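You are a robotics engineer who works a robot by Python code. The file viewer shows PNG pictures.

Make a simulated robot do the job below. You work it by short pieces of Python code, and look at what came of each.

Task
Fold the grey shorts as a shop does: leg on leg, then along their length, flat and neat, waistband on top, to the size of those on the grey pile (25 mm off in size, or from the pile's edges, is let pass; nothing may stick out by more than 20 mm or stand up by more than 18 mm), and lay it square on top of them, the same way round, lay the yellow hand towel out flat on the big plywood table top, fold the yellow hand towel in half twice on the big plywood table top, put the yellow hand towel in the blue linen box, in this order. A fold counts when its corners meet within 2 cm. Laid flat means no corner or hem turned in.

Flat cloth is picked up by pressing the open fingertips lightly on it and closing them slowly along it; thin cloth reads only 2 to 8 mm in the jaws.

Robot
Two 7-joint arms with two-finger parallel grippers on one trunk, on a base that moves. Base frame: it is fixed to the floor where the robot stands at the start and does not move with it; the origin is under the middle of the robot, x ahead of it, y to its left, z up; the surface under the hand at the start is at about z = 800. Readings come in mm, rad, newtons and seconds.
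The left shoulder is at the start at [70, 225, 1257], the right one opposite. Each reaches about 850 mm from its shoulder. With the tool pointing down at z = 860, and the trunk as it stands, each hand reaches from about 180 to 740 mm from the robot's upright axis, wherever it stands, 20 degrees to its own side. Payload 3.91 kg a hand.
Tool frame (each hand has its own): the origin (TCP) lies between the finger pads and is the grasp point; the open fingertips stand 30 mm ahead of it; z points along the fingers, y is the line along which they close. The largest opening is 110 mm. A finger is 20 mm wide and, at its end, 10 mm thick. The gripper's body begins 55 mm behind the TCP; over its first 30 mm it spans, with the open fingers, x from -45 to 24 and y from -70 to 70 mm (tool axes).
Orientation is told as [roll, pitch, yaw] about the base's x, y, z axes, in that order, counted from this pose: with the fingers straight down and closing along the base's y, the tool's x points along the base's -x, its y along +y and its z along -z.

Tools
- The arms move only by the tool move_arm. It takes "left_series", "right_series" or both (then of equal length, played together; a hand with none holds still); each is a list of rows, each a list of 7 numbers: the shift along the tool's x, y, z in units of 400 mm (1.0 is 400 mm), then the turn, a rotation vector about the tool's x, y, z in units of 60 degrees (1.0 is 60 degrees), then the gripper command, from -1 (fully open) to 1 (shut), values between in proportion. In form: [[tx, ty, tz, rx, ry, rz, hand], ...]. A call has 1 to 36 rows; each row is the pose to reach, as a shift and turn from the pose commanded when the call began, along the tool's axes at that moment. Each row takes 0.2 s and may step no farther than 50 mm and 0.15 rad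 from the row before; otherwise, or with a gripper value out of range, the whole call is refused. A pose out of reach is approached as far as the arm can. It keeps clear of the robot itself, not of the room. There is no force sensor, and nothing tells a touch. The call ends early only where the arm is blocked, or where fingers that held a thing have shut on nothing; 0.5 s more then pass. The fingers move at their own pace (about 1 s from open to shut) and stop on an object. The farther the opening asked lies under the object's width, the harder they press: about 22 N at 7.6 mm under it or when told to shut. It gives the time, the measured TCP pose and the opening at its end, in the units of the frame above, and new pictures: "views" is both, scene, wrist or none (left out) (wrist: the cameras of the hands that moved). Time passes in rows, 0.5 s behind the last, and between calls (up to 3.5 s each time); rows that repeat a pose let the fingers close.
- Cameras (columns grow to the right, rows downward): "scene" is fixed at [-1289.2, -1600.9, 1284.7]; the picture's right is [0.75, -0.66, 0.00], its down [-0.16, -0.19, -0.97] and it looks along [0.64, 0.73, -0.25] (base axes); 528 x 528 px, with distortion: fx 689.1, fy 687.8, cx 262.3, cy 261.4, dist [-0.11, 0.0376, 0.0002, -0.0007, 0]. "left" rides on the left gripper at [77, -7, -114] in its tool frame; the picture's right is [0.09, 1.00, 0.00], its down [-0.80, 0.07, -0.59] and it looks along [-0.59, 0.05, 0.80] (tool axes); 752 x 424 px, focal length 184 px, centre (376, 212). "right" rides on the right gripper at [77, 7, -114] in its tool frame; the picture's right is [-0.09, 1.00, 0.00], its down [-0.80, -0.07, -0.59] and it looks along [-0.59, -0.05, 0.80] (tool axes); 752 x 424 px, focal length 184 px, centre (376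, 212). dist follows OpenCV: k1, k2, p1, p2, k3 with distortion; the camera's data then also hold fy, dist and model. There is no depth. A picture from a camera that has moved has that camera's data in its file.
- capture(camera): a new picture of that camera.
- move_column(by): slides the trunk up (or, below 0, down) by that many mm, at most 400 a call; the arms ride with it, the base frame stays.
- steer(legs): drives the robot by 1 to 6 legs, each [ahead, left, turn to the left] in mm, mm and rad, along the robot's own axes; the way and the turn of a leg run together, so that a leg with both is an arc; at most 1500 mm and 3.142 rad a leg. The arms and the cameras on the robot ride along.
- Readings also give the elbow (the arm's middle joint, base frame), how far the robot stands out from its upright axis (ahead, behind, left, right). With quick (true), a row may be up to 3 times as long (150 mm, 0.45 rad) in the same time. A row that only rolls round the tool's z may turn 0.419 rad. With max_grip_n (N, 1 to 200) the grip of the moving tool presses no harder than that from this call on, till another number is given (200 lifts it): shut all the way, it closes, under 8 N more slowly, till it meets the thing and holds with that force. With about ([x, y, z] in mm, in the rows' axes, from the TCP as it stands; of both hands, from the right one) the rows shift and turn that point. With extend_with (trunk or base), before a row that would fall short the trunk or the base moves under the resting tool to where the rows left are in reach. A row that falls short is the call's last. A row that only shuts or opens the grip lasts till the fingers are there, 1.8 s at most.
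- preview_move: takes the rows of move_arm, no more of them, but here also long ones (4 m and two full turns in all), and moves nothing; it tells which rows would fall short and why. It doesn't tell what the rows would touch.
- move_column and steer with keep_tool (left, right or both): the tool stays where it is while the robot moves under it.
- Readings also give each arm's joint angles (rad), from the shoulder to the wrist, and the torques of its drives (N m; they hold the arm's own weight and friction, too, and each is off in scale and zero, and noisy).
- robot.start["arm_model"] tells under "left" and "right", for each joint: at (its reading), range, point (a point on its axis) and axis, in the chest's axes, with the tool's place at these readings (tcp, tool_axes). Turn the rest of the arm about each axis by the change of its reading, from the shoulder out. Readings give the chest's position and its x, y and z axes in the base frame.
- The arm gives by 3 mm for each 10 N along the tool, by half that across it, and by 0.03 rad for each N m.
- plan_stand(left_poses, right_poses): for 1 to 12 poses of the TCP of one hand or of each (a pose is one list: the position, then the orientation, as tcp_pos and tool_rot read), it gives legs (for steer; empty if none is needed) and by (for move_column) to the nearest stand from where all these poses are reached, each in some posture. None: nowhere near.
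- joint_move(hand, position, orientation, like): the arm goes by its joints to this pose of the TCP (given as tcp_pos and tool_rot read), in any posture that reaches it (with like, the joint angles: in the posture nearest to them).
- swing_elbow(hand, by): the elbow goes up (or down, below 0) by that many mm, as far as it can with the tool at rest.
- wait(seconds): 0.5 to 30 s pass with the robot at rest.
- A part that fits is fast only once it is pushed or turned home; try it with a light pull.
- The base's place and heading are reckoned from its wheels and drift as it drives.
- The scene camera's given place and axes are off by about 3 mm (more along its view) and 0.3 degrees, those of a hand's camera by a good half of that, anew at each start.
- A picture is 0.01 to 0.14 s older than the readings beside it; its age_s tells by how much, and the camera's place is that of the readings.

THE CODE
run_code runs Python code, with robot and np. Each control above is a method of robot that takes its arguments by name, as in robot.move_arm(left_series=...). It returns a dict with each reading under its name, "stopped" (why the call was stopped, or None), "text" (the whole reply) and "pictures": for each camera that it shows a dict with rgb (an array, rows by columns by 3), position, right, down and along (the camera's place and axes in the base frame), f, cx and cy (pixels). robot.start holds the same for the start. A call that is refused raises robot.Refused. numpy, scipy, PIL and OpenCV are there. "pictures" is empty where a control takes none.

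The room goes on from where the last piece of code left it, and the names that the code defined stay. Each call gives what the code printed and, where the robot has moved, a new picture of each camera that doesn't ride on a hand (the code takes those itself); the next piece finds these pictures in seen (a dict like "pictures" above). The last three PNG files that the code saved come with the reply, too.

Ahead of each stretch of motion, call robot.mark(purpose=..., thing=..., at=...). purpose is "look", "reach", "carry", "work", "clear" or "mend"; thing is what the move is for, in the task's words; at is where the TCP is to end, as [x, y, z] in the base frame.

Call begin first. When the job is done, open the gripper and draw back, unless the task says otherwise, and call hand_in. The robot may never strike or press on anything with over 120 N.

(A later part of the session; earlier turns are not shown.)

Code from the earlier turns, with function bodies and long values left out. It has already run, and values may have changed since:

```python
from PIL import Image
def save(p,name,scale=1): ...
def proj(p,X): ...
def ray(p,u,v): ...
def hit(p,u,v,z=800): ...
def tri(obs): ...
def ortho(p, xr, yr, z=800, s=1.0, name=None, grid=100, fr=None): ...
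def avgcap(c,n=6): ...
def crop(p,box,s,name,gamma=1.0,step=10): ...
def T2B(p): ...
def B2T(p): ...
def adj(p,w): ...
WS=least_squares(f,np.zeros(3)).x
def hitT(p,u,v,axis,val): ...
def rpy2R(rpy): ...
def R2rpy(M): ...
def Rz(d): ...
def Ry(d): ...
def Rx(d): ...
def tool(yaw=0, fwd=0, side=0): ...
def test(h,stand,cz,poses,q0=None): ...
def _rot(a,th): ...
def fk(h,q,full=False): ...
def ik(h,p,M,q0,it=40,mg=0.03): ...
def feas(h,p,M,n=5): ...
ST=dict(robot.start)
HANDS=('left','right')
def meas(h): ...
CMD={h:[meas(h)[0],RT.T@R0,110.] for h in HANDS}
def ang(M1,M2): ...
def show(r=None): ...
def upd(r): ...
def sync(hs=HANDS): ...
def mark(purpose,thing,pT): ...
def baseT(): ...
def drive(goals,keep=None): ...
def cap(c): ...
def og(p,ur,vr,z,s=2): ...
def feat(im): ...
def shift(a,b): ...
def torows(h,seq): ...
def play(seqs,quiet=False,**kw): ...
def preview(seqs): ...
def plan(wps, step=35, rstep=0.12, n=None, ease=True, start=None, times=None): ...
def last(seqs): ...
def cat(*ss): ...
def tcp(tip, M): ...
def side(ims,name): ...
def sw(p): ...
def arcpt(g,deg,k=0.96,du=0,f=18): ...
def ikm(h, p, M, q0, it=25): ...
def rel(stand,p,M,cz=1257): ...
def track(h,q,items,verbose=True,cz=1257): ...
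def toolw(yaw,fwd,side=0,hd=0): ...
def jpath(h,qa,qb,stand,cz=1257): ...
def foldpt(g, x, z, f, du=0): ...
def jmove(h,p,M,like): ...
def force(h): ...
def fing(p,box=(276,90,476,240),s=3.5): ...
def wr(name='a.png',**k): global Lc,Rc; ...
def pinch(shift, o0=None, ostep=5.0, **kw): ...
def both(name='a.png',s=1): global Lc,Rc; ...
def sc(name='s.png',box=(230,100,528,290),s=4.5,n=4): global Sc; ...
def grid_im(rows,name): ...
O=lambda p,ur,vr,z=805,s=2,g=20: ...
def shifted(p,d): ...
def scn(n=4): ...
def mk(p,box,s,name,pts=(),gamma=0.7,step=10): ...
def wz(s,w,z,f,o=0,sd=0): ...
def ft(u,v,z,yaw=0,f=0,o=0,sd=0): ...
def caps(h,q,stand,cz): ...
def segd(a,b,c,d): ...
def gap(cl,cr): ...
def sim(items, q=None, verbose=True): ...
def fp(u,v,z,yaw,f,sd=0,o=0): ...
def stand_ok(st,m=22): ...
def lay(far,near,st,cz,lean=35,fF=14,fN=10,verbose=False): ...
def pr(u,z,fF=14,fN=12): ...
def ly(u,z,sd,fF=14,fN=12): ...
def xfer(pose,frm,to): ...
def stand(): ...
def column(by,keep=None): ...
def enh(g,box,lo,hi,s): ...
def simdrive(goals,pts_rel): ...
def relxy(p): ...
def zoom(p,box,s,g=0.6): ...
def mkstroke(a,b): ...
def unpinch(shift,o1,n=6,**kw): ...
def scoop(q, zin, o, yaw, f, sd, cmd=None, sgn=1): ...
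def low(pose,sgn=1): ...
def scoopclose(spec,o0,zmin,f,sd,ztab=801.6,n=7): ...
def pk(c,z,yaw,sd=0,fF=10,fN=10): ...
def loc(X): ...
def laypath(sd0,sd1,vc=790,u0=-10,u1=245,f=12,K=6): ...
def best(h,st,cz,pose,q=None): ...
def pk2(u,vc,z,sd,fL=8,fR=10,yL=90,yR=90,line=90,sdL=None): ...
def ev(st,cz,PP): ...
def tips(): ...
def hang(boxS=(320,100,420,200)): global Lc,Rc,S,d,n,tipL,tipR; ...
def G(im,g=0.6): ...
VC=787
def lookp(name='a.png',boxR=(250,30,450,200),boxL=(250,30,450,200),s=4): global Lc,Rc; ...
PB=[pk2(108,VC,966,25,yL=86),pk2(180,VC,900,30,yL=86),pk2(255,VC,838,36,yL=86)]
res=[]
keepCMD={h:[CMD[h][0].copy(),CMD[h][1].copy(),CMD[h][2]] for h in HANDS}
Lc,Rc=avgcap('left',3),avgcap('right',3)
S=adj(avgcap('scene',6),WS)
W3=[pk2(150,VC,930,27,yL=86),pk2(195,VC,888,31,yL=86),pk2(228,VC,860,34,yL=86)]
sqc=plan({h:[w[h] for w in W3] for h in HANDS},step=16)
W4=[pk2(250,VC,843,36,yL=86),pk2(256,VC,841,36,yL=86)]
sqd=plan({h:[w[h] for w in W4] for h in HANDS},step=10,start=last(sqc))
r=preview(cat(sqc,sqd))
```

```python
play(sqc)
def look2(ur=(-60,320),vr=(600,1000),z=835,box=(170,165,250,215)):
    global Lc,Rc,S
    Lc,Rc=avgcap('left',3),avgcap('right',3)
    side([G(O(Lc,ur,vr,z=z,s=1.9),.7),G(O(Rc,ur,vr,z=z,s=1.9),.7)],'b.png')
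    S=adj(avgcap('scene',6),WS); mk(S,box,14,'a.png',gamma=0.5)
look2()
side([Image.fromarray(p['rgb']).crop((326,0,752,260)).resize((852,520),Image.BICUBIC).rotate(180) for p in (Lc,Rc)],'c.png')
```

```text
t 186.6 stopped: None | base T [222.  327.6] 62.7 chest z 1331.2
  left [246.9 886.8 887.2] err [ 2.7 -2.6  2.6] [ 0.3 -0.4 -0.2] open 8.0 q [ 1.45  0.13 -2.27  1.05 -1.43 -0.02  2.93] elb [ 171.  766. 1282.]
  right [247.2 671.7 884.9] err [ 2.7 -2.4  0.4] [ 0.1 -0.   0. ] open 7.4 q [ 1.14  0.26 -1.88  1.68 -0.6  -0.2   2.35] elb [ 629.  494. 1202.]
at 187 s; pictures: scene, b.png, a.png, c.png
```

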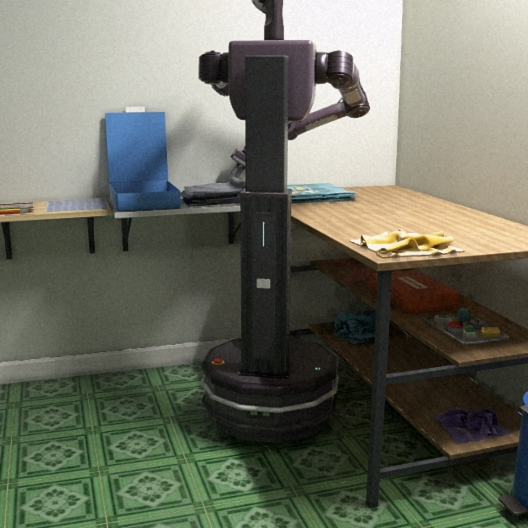

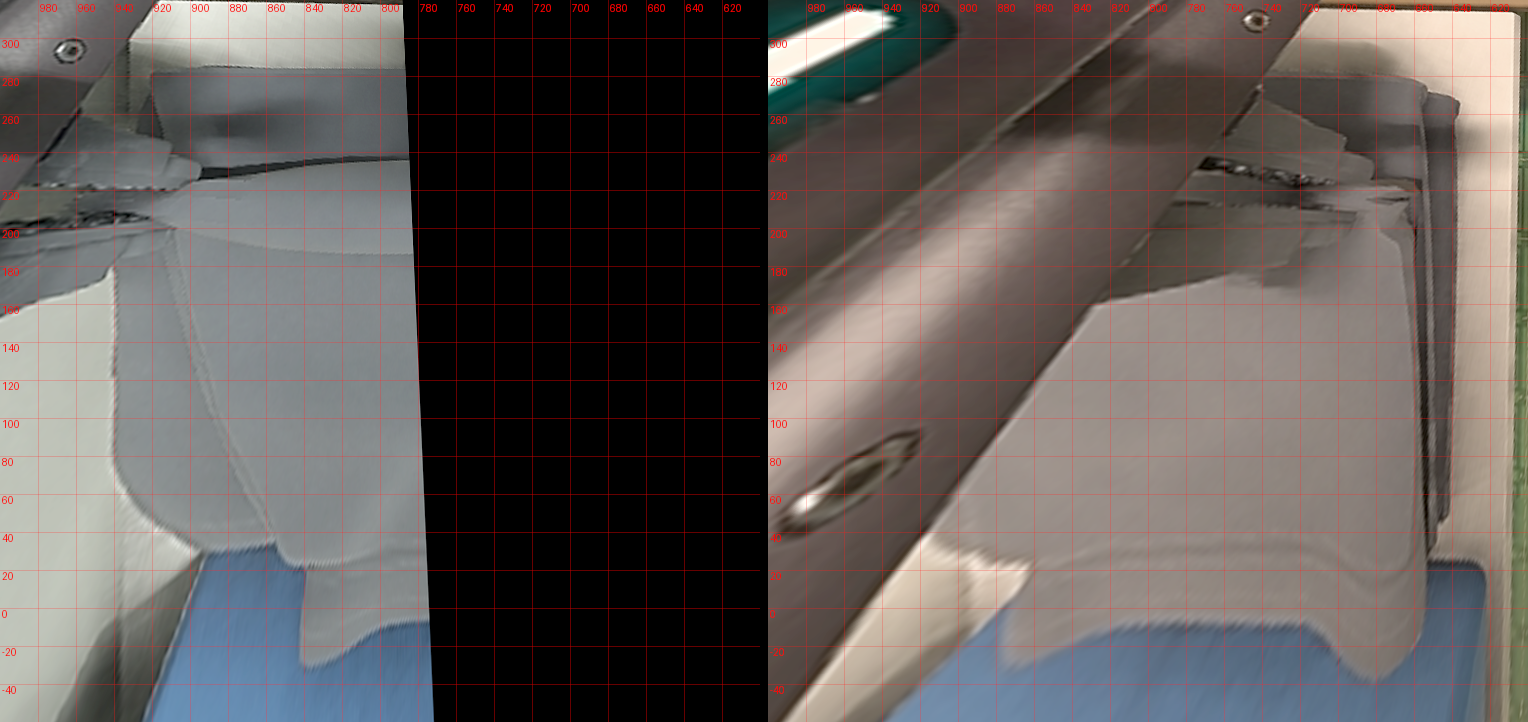

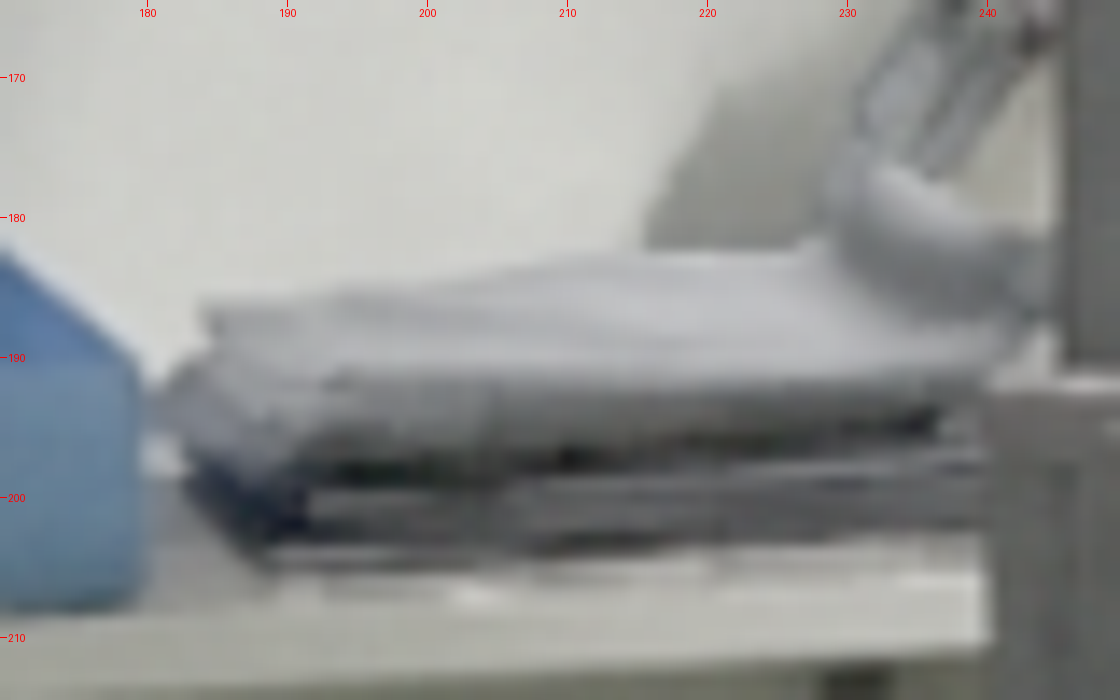

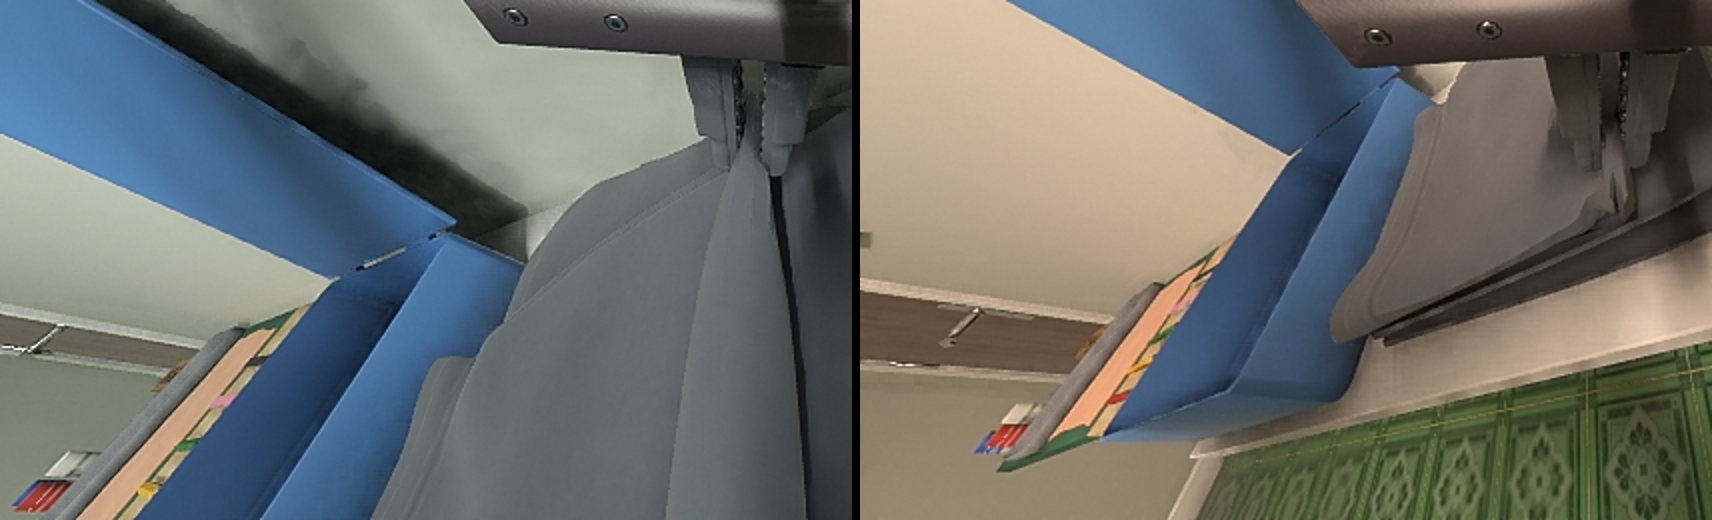

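```python
a=mk(Lc,(470,40,570,140),7,'t.png'); b=mk(Rc,(440,70,540,230),5,'t.png'); side([a,b],'a.png')
X,e=tri([(Lc,537,79),(Rc,474.5,205)]); print(B2T(X),e)
X,e=tri([(Lc,514,81),(Rc,463,206)]); print(B2T(X),e)
print(B2T(Lc['position']),B2T(Rc['position']))
for z in (835,845,855): print(z,hitT(Rc,515,95,2,z),hitT(Rc,492,93,2,z))
```

```text
[ 22.81380984 832.41304295 860.28541656] [array([1.4, 0.2]), array([-0.8, -0.3])]
[ 38.09525547 835.66102619 846.2906507 ] [array([2.5, 0.4]), array([-1.4, -0.4])]
[303.24597954 789.44466297 967.9       ] [297.00302751 575.60622968 971.3       ]
835 [-25.47687049 666.78414186 835.        ] [ 37.34850949 651.11155641 835.        ]
845 [ -1.81730351 660.09463987 845.        ] [ 56.39873092 645.57191395 845.        ]
855 [ 21.84226348 653.40513788 855.        ] [ 75.44895234 640.03227149 855.        ]
at 187 s; pictures: t.png, a.png
```

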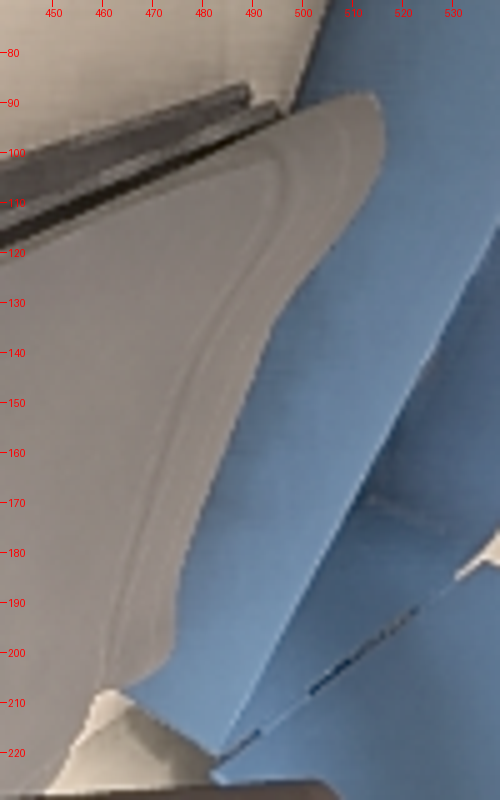

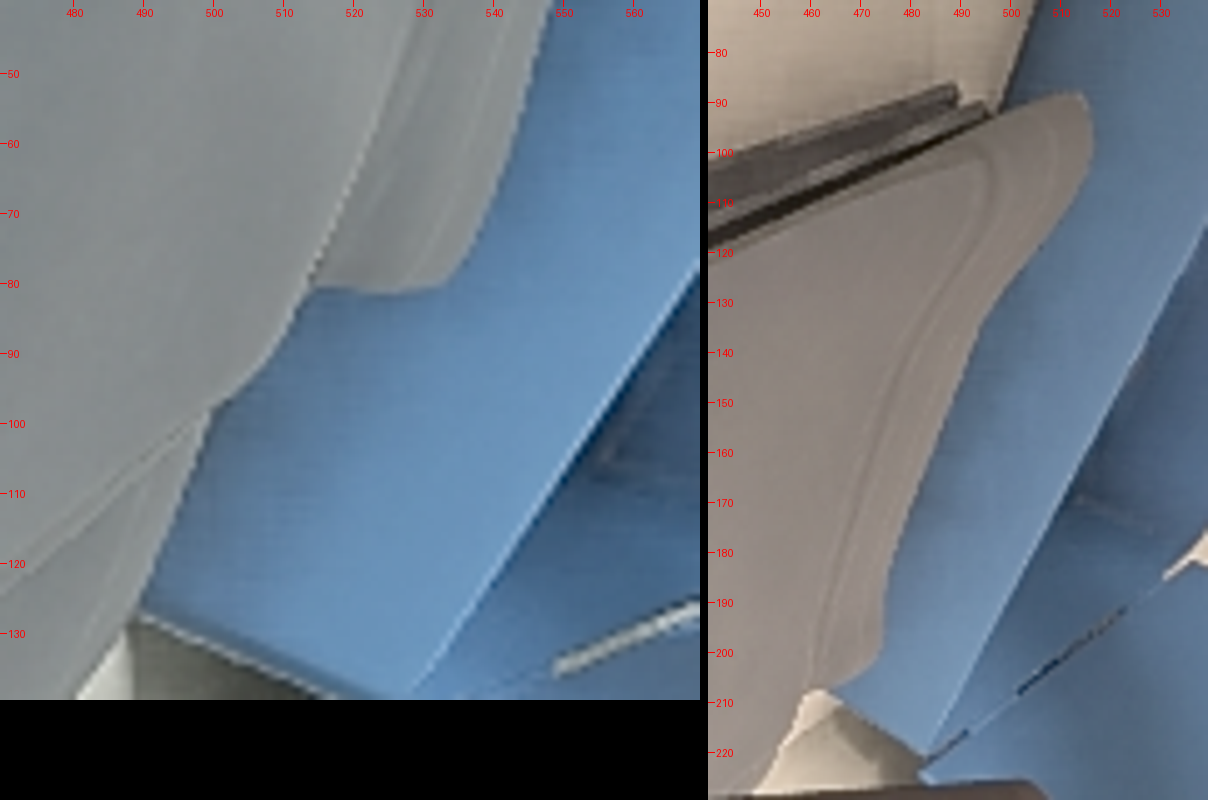

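```python
W4=[pk2(239,VC+1,847,35,yL=86),pk2(244,VC+1,840,36,yL=86)]
sqd=plan({h:[w[h] for w in W4] for h in HANDS},step=8)
play(sqd); look2(z=842)
a=mk(Lc,(470,40,570,140),7,'t.png'); b=mk(Rc,(440,70,540,230),5,'t.png'); side([a,b],'c.png')
```

```text
t 187.9 stopped: None | base T [221.9 327.5] 62.7 chest z 1331.4
  left [263.2 888.1 868.4] err [ 2.1 -2.2  4.4] [ 0.3  0.2 -0. ] open 8.9 q [ 1.35 -0.02 -2.32  0.79 -1.44  0.03  2.84] elb [ 206.  740. 1253.]
  right [262.1 673.  867.8] err [ 0.7 -2.1  3.9] [0.1 0.9 0.1] open 8.9 q [ 1.11  0.3  -1.91  1.63 -0.52 -0.11  2.27] elb [ 637.  483. 1196.]
at 188 s; pictures: scene, a.png, t.png, c.png
```

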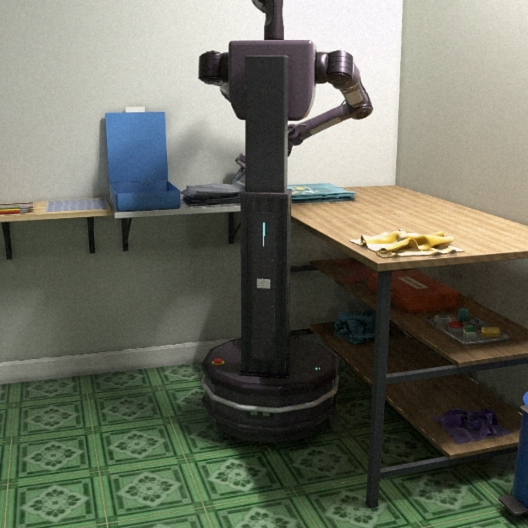

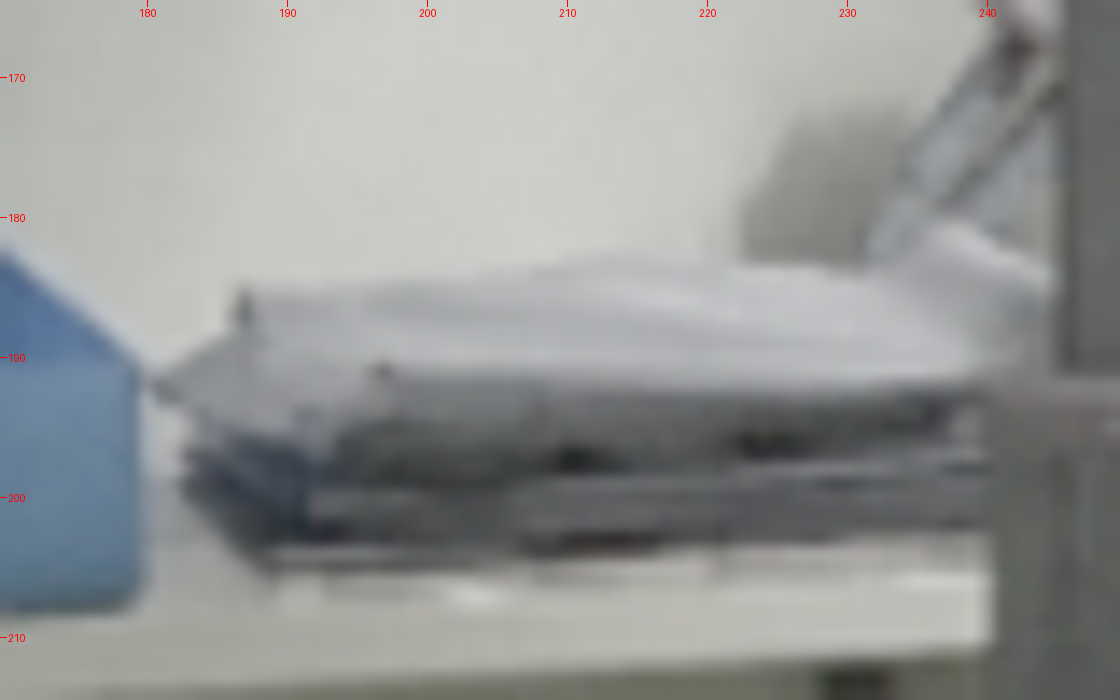

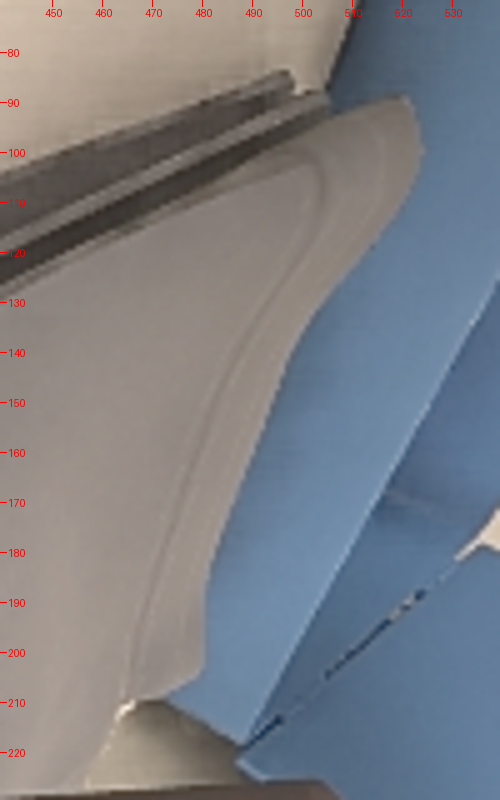

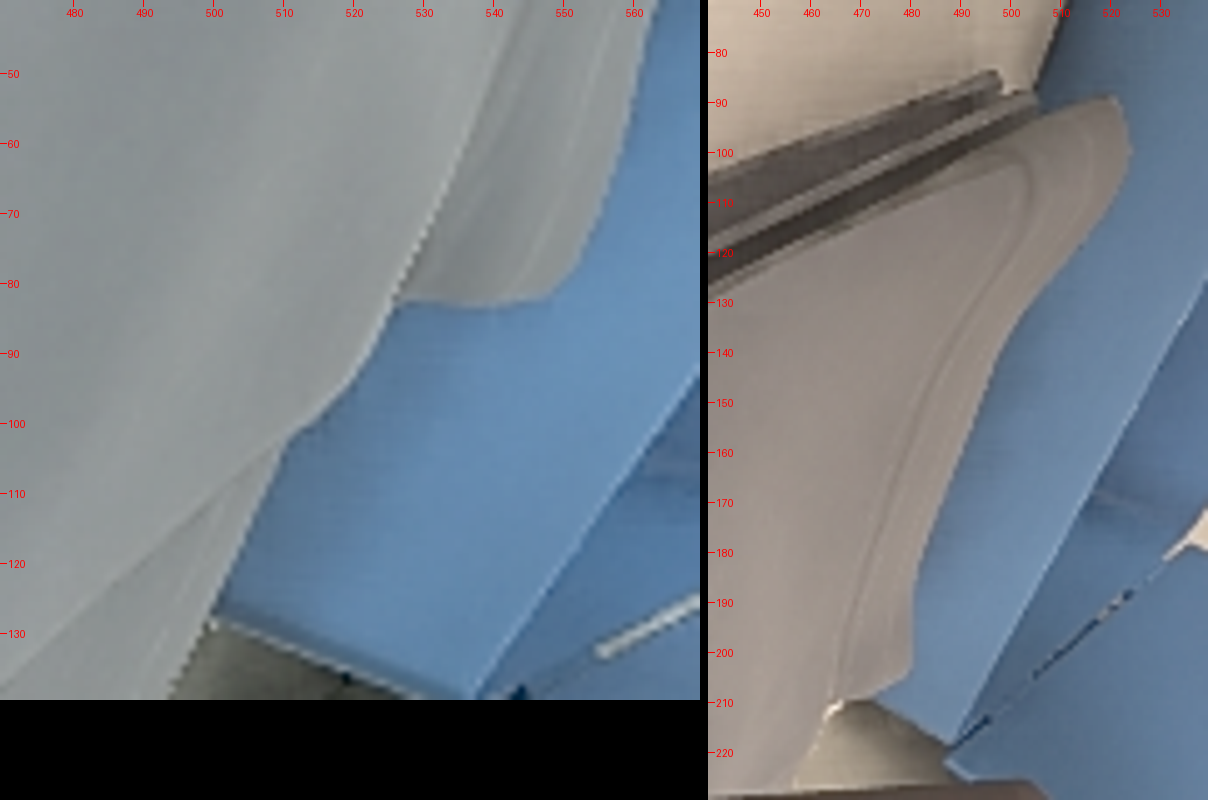

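```python
X,e=tri([(Lc,550,80.5),(Rc,480,203.5)]); print(B2T(X),e)
# localise the scene camera in the present told frame from box corners
S0=adj(avgcap('scene',6),WS)
for z in (835,845,850,855): print(z,hitT(Rc,520,89,2,z),hitT(Rc,524,100,2,z),hitT(Rc,498,138,2,z),hitT(Rc,483,180,2,z))
print('pile corner',hitT(Rc,505,89,2,822),hitT(Rc,497,85,2,810))
side([G(O(Lc,(-60,320),(600,1000),z=846,s=1.9),.7),G(O(Rc,(-60,320),(600,1000),z=846,s=1.9),.7)],'b.png')
```

```text
[ 24.05826764 834.55347408 859.25682945] [array([0.9, 0.2]), array([-0.4, -0.1])]
835 [-13.40973924 660.12062613 835.        ] [-45.74188998 681.00290663 835.        ] [ -5.94078736 725.8459681  835.        ] [-15.48126433 813.89197348 835.        ]
845 [ 14.90817601 652.98886208 845.        ] [-14.64868282 672.07867216 845.        ] [ 21.73601614 713.0725438  845.        ] [ 13.01446423 793.56095215 845.        ]
850 [ 29.06713363 649.42298006 850.        ] [  0.89792076 667.61655492 850.        ] [ 35.57441789 706.68583165 850.        ] [ 27.26232851 783.39544148 850.        ]
855 [ 43.22609125 645.85709804 855.        ] [ 16.44452434 663.15443768 855.        ] [ 49.41281964 700.29911949 855.        ] [ 41.51019279 773.22993082 855.        ]
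pile corner [  1.34121067 658.73762978 822.        ] [  1.96991289 655.38431718 810.        ]
at 188 s; pictures: b.png
```

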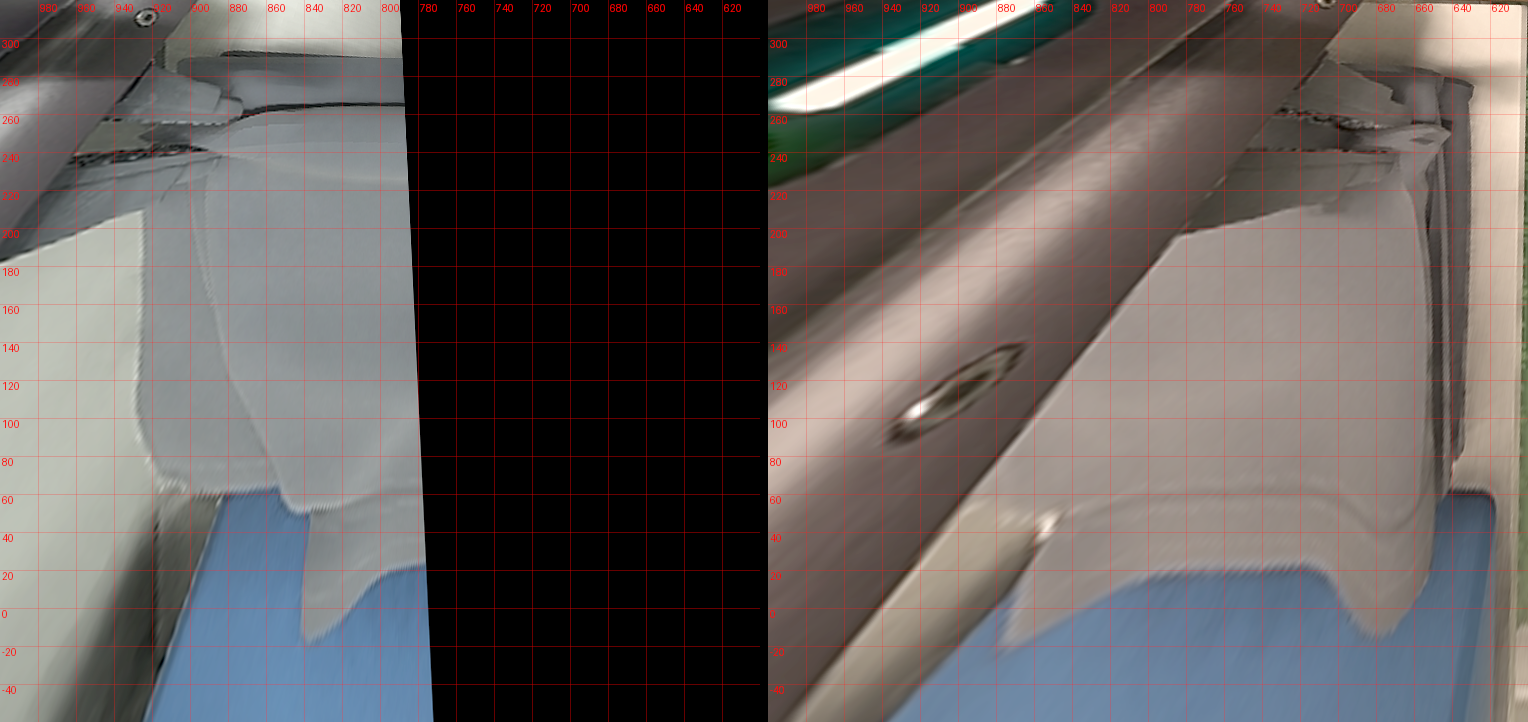

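```python
for h in HANDS: CMD[h][0]=CMD[h][0]+[0,0,3.5]
mark('clear','grey shorts',CMD['right'][0]+[20,0,130])
s1=unpinch({h:CMD[h][1][:,1] for h in HANDS},28,n=3)
e=last(s1)
def off(p,dv,M=None,o=None): return (p[0]+np.array(dv,float),p[1] if M is None else M,p[2] if o is None else o)
endL=fp(215,862,935,86,8,14,40); endR=fp(215,690,935,90,10,14,40)
s2=plan({'left':[off(e['left'],[14,0,8]),off(e['left'],[30,-4,28]),off(e['left'],[20,-15,62],tool(86,8,26),34),endL],
         'right':[off(e['right'],[14,0,8]),off(e['right'],[30,0,28]),off(e['right'],[20,4,62],tool(90,10,26),34),endR]},step=16,start=e)
sq=cat(s1,s2); print(len(sq['left'])); r=preview(sq)
print(sim([(stand(),1331,{h:sq[h][i] for h in HANDS}) for i in range(1,len(sq['left']),3)])[:3])
```

```text
15
preview: every row is in reach
   l [ 1.4 -0.  -2.4  0.8 -1.4  0.1  2.8] 0.08 r [ 0.9  0.3 -1.6  1.6 -0.7 -0.2  2.1] 0.71 gap 59 wall 46
   l [ 1.4 -0.1 -2.4  0.8 -1.4  0.2  2.8] 0.06 r [ 0.9  0.3 -1.6  1.6 -0.8 -0.2  2.1] 0.69 gap 59 wall 46
   l [ 1.5 -0.1 -2.5  0.8 -1.4  0.2  2.9] 0.06 r [ 1.   0.4 -1.6  1.7 -0.8 -0.2  2.2] 0.65 gap 55 wall 51
   l [ 1.6  0.3 -2.1  1.3 -1.4 -0.   3. ] 0.02 r [ 1.2  0.2 -1.7  1.7 -1.  -0.3  2.5] 0.48 gap 36 wall 64
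   l [ 1.6  0.6 -2.   1.6 -1.4 -0.2  3. ] 0.02 r [ 1.3  0.  -1.7  1.7 -1.1 -0.3  2.7] 0.34 gap 23 wall 75
(np.float64(0.02), 23, 46)
at 188 s; pictures: scene
```

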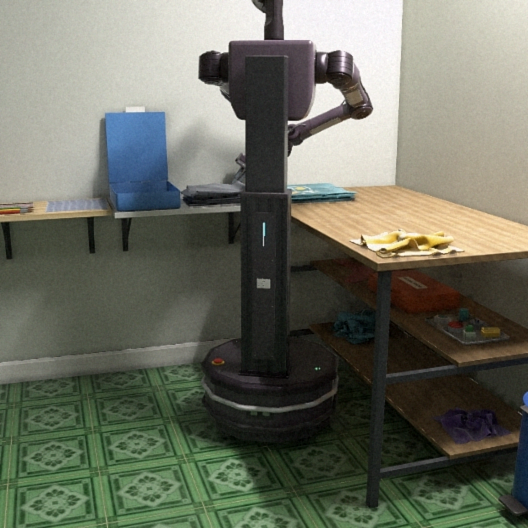

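```python
endL=fp(215,875,930,82,6,12,36); endR=fp(215,665,930,90,10,12,36)
s2=plan({'left':[off(e['left'],[14,0,8]),off(e['left'],[30,-2,28]),off(e['left'],[18,-8,58],tool(84,7,25),32),endL],
         'right':[off(e['right'],[14,0,8]),off(e['right'],[30,-2,28]),off(e['right'],[18,-6,58],tool(90,10,25),32),endR]},step=16,start=e)
sq=cat(s1,s2); r=preview(sq)
if 'every row' in r['text']:
    play(sq); look2(z=842)
    side([Image.fromarray(p['rgb']).crop((226,0,652,260)).resize((852,520),Image.BICUBIC).rotate(180) for p in (Lc,Rc)],'c.png')
```

```text
preview: every row is in reach
t 191.5 stopped: None | base T [222.  327.6] 62.7 chest z 1331.8
  left [223.1 868.8 957.8] err [ 2.3 -2.2 -1.4] [-0.  -0.3 -0.3] open 35.0 q [ 1.72  0.63 -2.17  1.68 -1.23 -0.09  2.93] elb [  25.  791. 1358.]
  right [224.2 658.1 956.2] err [ 3.  -1.7 -2.7] [-0.1  0.1 -0.4] open 35.8 q [ 1.36 -0.06 -1.8   1.75 -1.14 -0.37  2.85] elb [ 556.  561. 1264.]
at 192 s; pictures: scene, b.png, a.png, c.png
```

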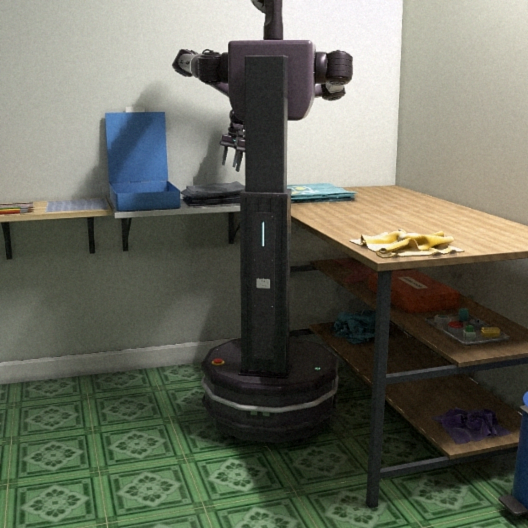

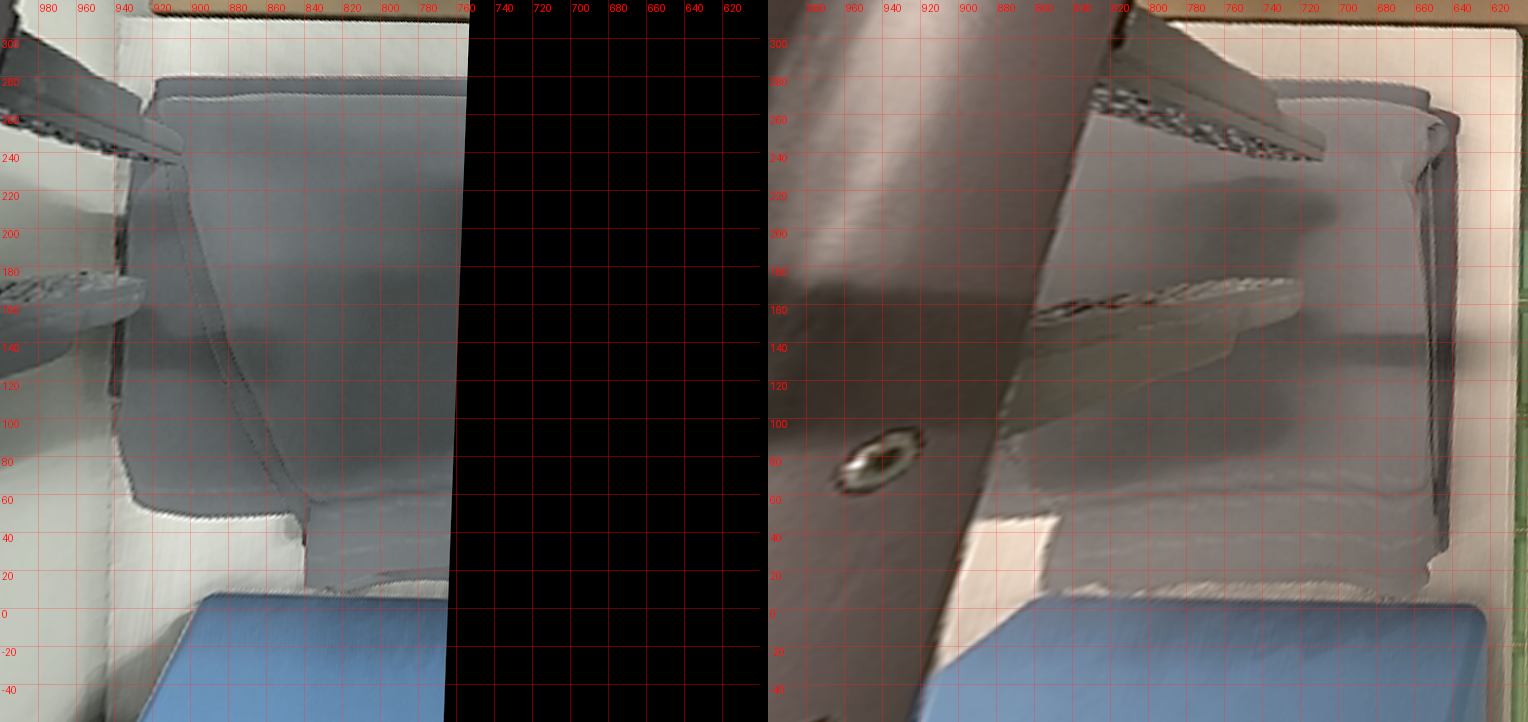

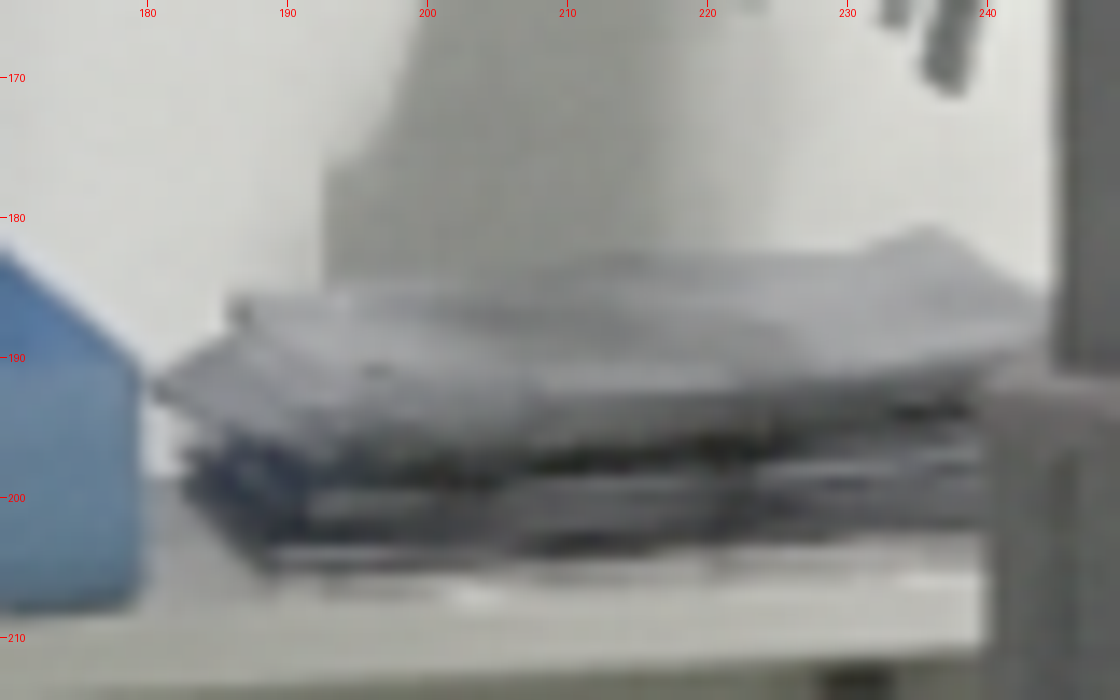

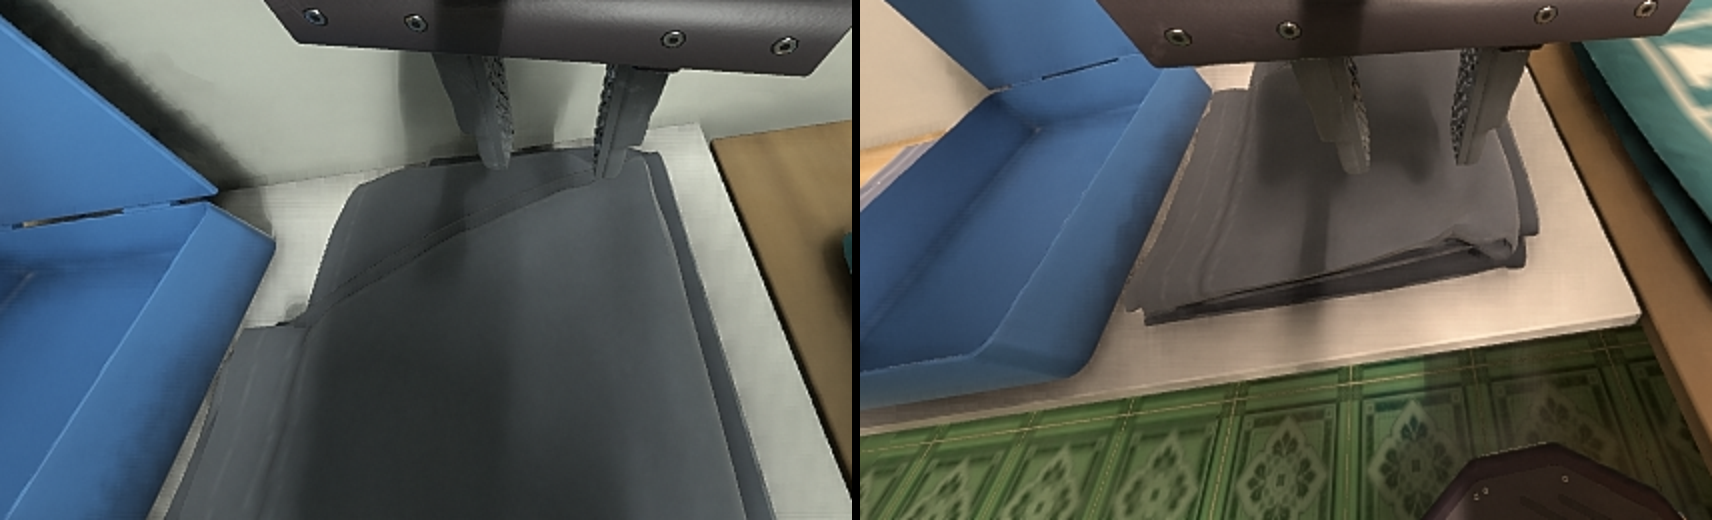

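```python
S0=adj(avgcap('scene',10),WS)
for X in [(-37,635,875),(-37,635,803),(5,657,822),(2,655,810),(150,657,828),(280,928,828),(24,834,859),(150,609,803),(45,935,839)]:
    print(X,proj(shifted(S0,np.array([20,0,0.])),T2B(X)).round(1))
S=shifted(S0,np.array([20,0,0.]))
mk(S,(170,170,250,215),16,'a.png',[(-37,635,875),(-37,635,803),(5,657,822),(2,655,810),(100,657,828),(150,657,828),(200,657,828),(100,667,858),(150,667,858),(200,667,858),(265,915,858),(24,834,859),(150,609,803),(45,935,839),(150,880,858),(10,670,858)],gamma=0.5)
Lc,Rc=avgcap('left',6),avgcap('right',6)
def enh(im,lo=40,hi=150): a=np.asarray(im).astype(float); return Image.fromarray((255*np.clip((a-lo)/(hi-lo),0,1)).astype(np.uint8))
enh(mk(Rc,(290,70,530,240),6,'b.png',gamma=1),30,140).rotate(180).save('b.png')
enh(mk(Lc,(260,0,560,210),5,'c.png',gamma=1),30,140).rotate(180).save('c.png')
```

```text
(-37, 635, 875) [180.8 189.7]
(-37, 635, 803) [181.4 208. ]
(5, 657, 822) [190.7 201.7]
(2, 655, 810) [190.1 204.8]
(150, 657, 828) [226.3 198.2]
(280, 928, 828) [239.1 186.9]
(24, 834, 859) [186.1 185.8]
(150, 609, 803) [229.5 206.3]
(45, 935, 839) [186.3 186.9]
at 192 s; pictures: a.png, b.png, c.png
```

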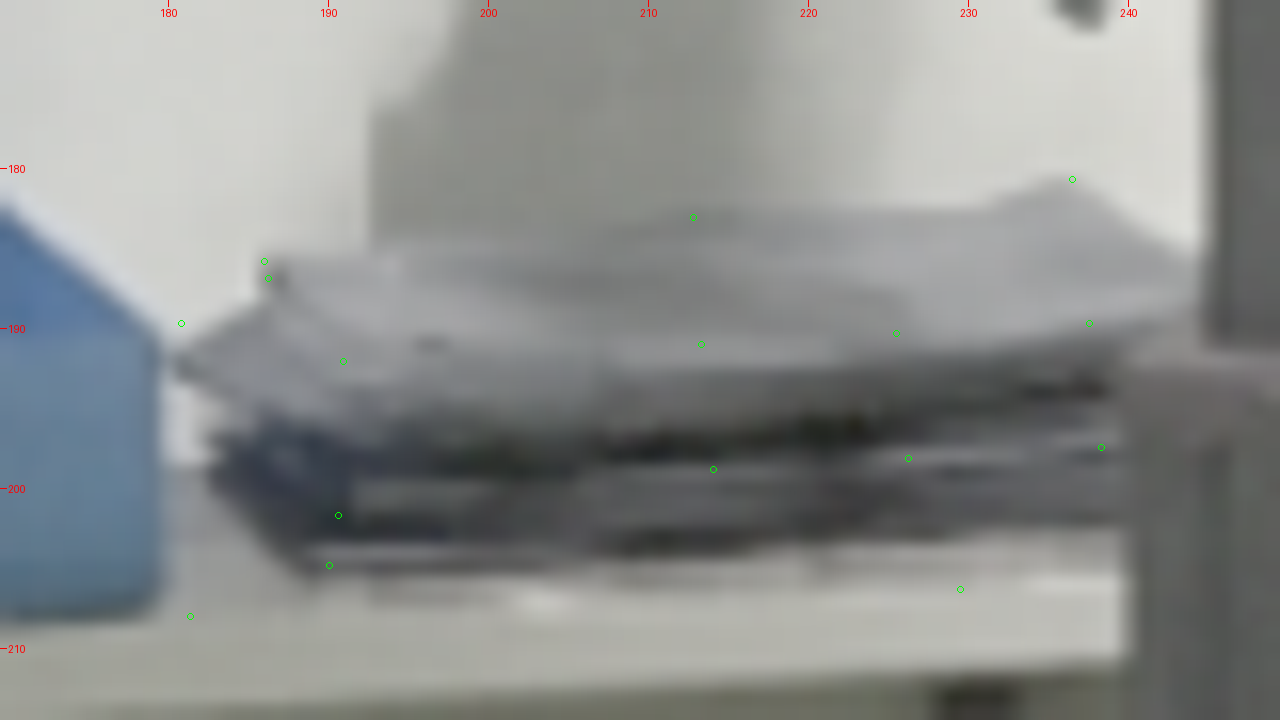

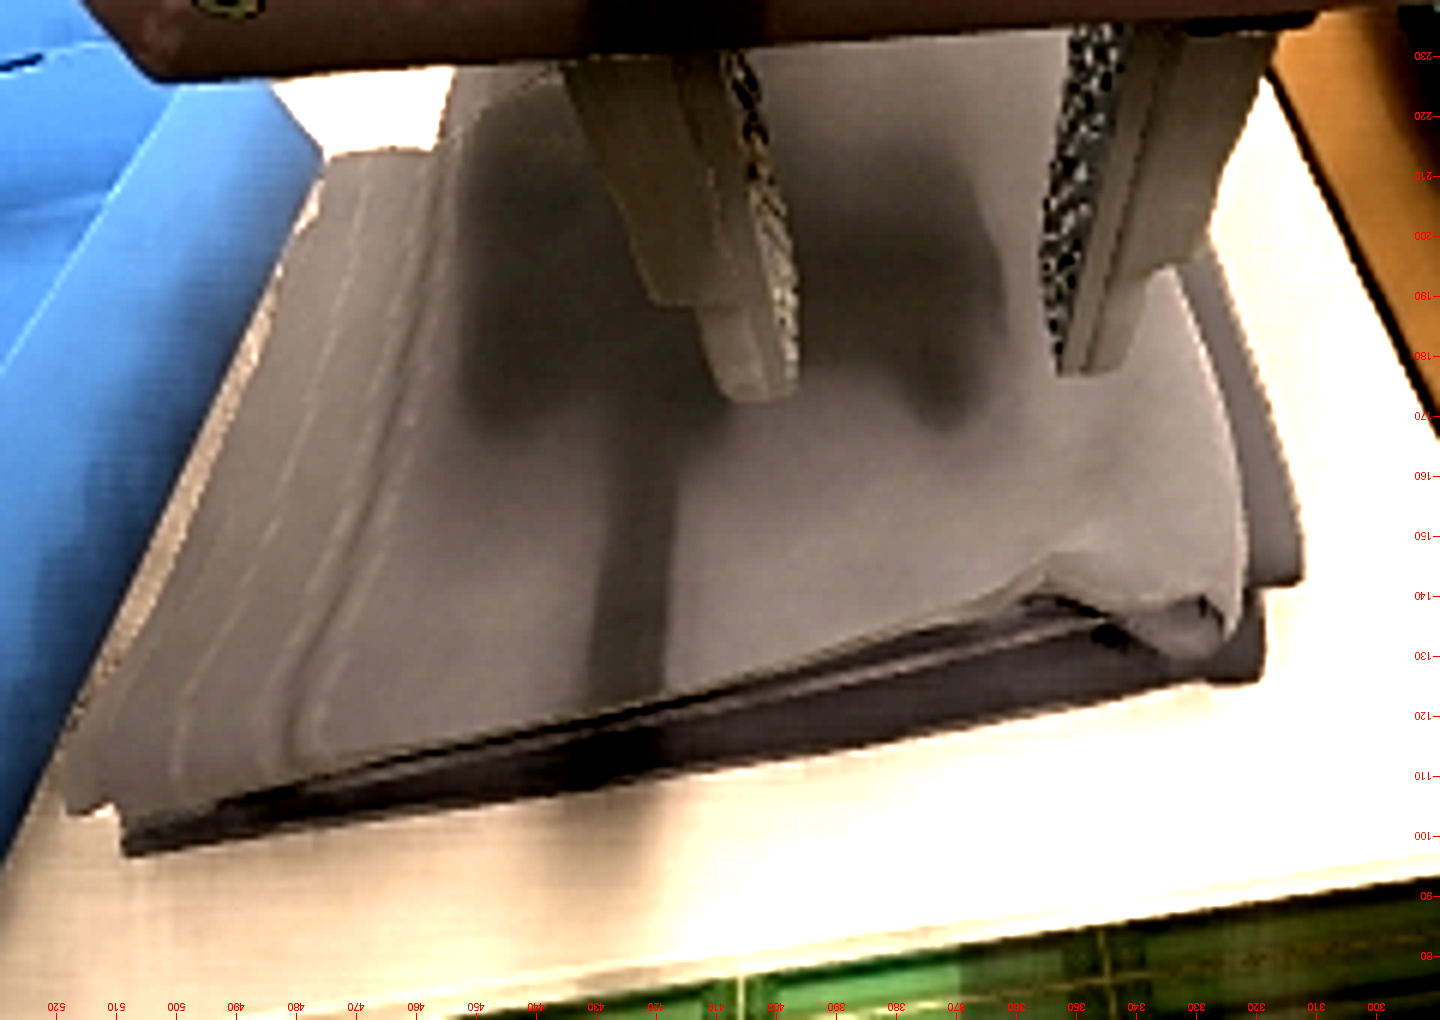

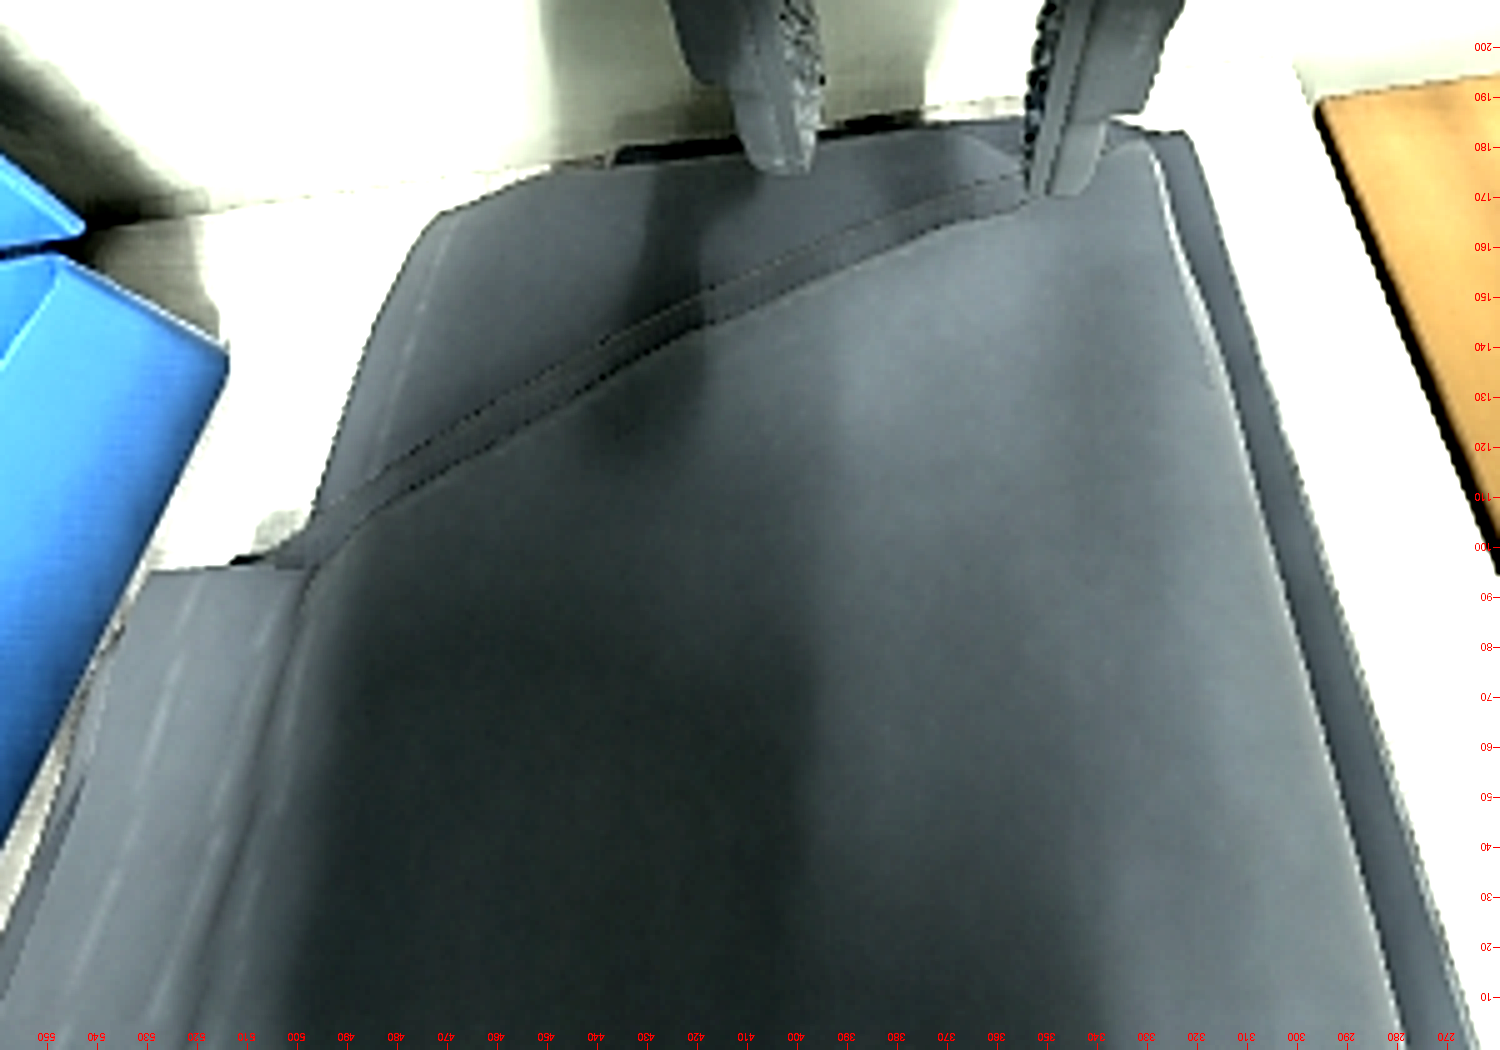

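```python
def pat(u,v,z,yaw,o,f=4,sd=0): 
    return ft(u,v,z,yaw,f,o,sd)
A1={'left':pat(211,889,844,86,85),'right':pat(203,672,844,90,85,f=6)}
up=lambda p,dz: (p[0]+[0,0,dz],p[1],p[2])
s1=plan({h:[up(A1[h],32),up(A1[h],8),A1[h]] for h in HANDS},step=22,times=[4,1.6,1.4])
hold=lambda s,k: {h:[s[h][-1]]*k for h in s}
sq=cat(s1,hold(s1,1)); r=preview(sq)
print(sim([(stand(),1331,{h:sq[h][i] for h in HANDS}) for i in range(1,len(sq['left']),3)])[:3])
if 'every row' in r['text']:
    mark('work','grey shorts',A1['right'][0]); play(sq)
    S=shifted(adj(avgcap('scene',8),WS),np.array([20,0,0.])); mk(S,(170,170,250,215),16,'a.png',[(100,667,858),(150,667,858),(200,667,858),(265,915,858),(24,834,859),(150,880,858),(10,670,858)],gamma=0.5)
```

```text
preview: every row is in reach
   l [ 1.6  0.7 -2.   1.6 -1.2 -0.1  2.8] 0.2 r [ 1.3 -0.1 -1.7  1.6 -1.2 -0.4  2.8] 0.22 gap 65 wall 50
   l [ 1.4  0.8 -1.8  1.5 -1.1 -0.2  2.7] 0.33 r [ 1.2 -0.3 -1.8  1.3 -1.3 -0.4  2.7] 0.08 gap 69 wall 41
   l [ 1.3  0.8 -1.8  1.4 -1.1 -0.2  2.6] 0.36 r [ 1.1 -0.3 -1.8  1.2 -1.3 -0.5  2.6] 0.1 gap 69 wall 41
(np.float64(0.08), 65, 41)
t 193.7 stopped: None | base T [222.  327.6] 62.7 chest z 1330.1
  left [213.4 885.  873.7] err [ 2.5 -1.9 -0.9] [-0.  -0.3 -0.5] open 85.0 q [ 1.43  0.78 -2.02  1.53 -0.98 -0.14  2.72] elb [ -19.  782. 1291.]
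  right [205.4 667.2 873. ] err [ 2.4 -1.7 -1.9] [ 0.  -0.4 -0.2] open 84.8 q [ 1.17 -0.33 -1.9   1.31 -1.25 -0.42  2.74] elb [ 470.  564. 1216.]
at 194 s; pictures: scene, a.png
```

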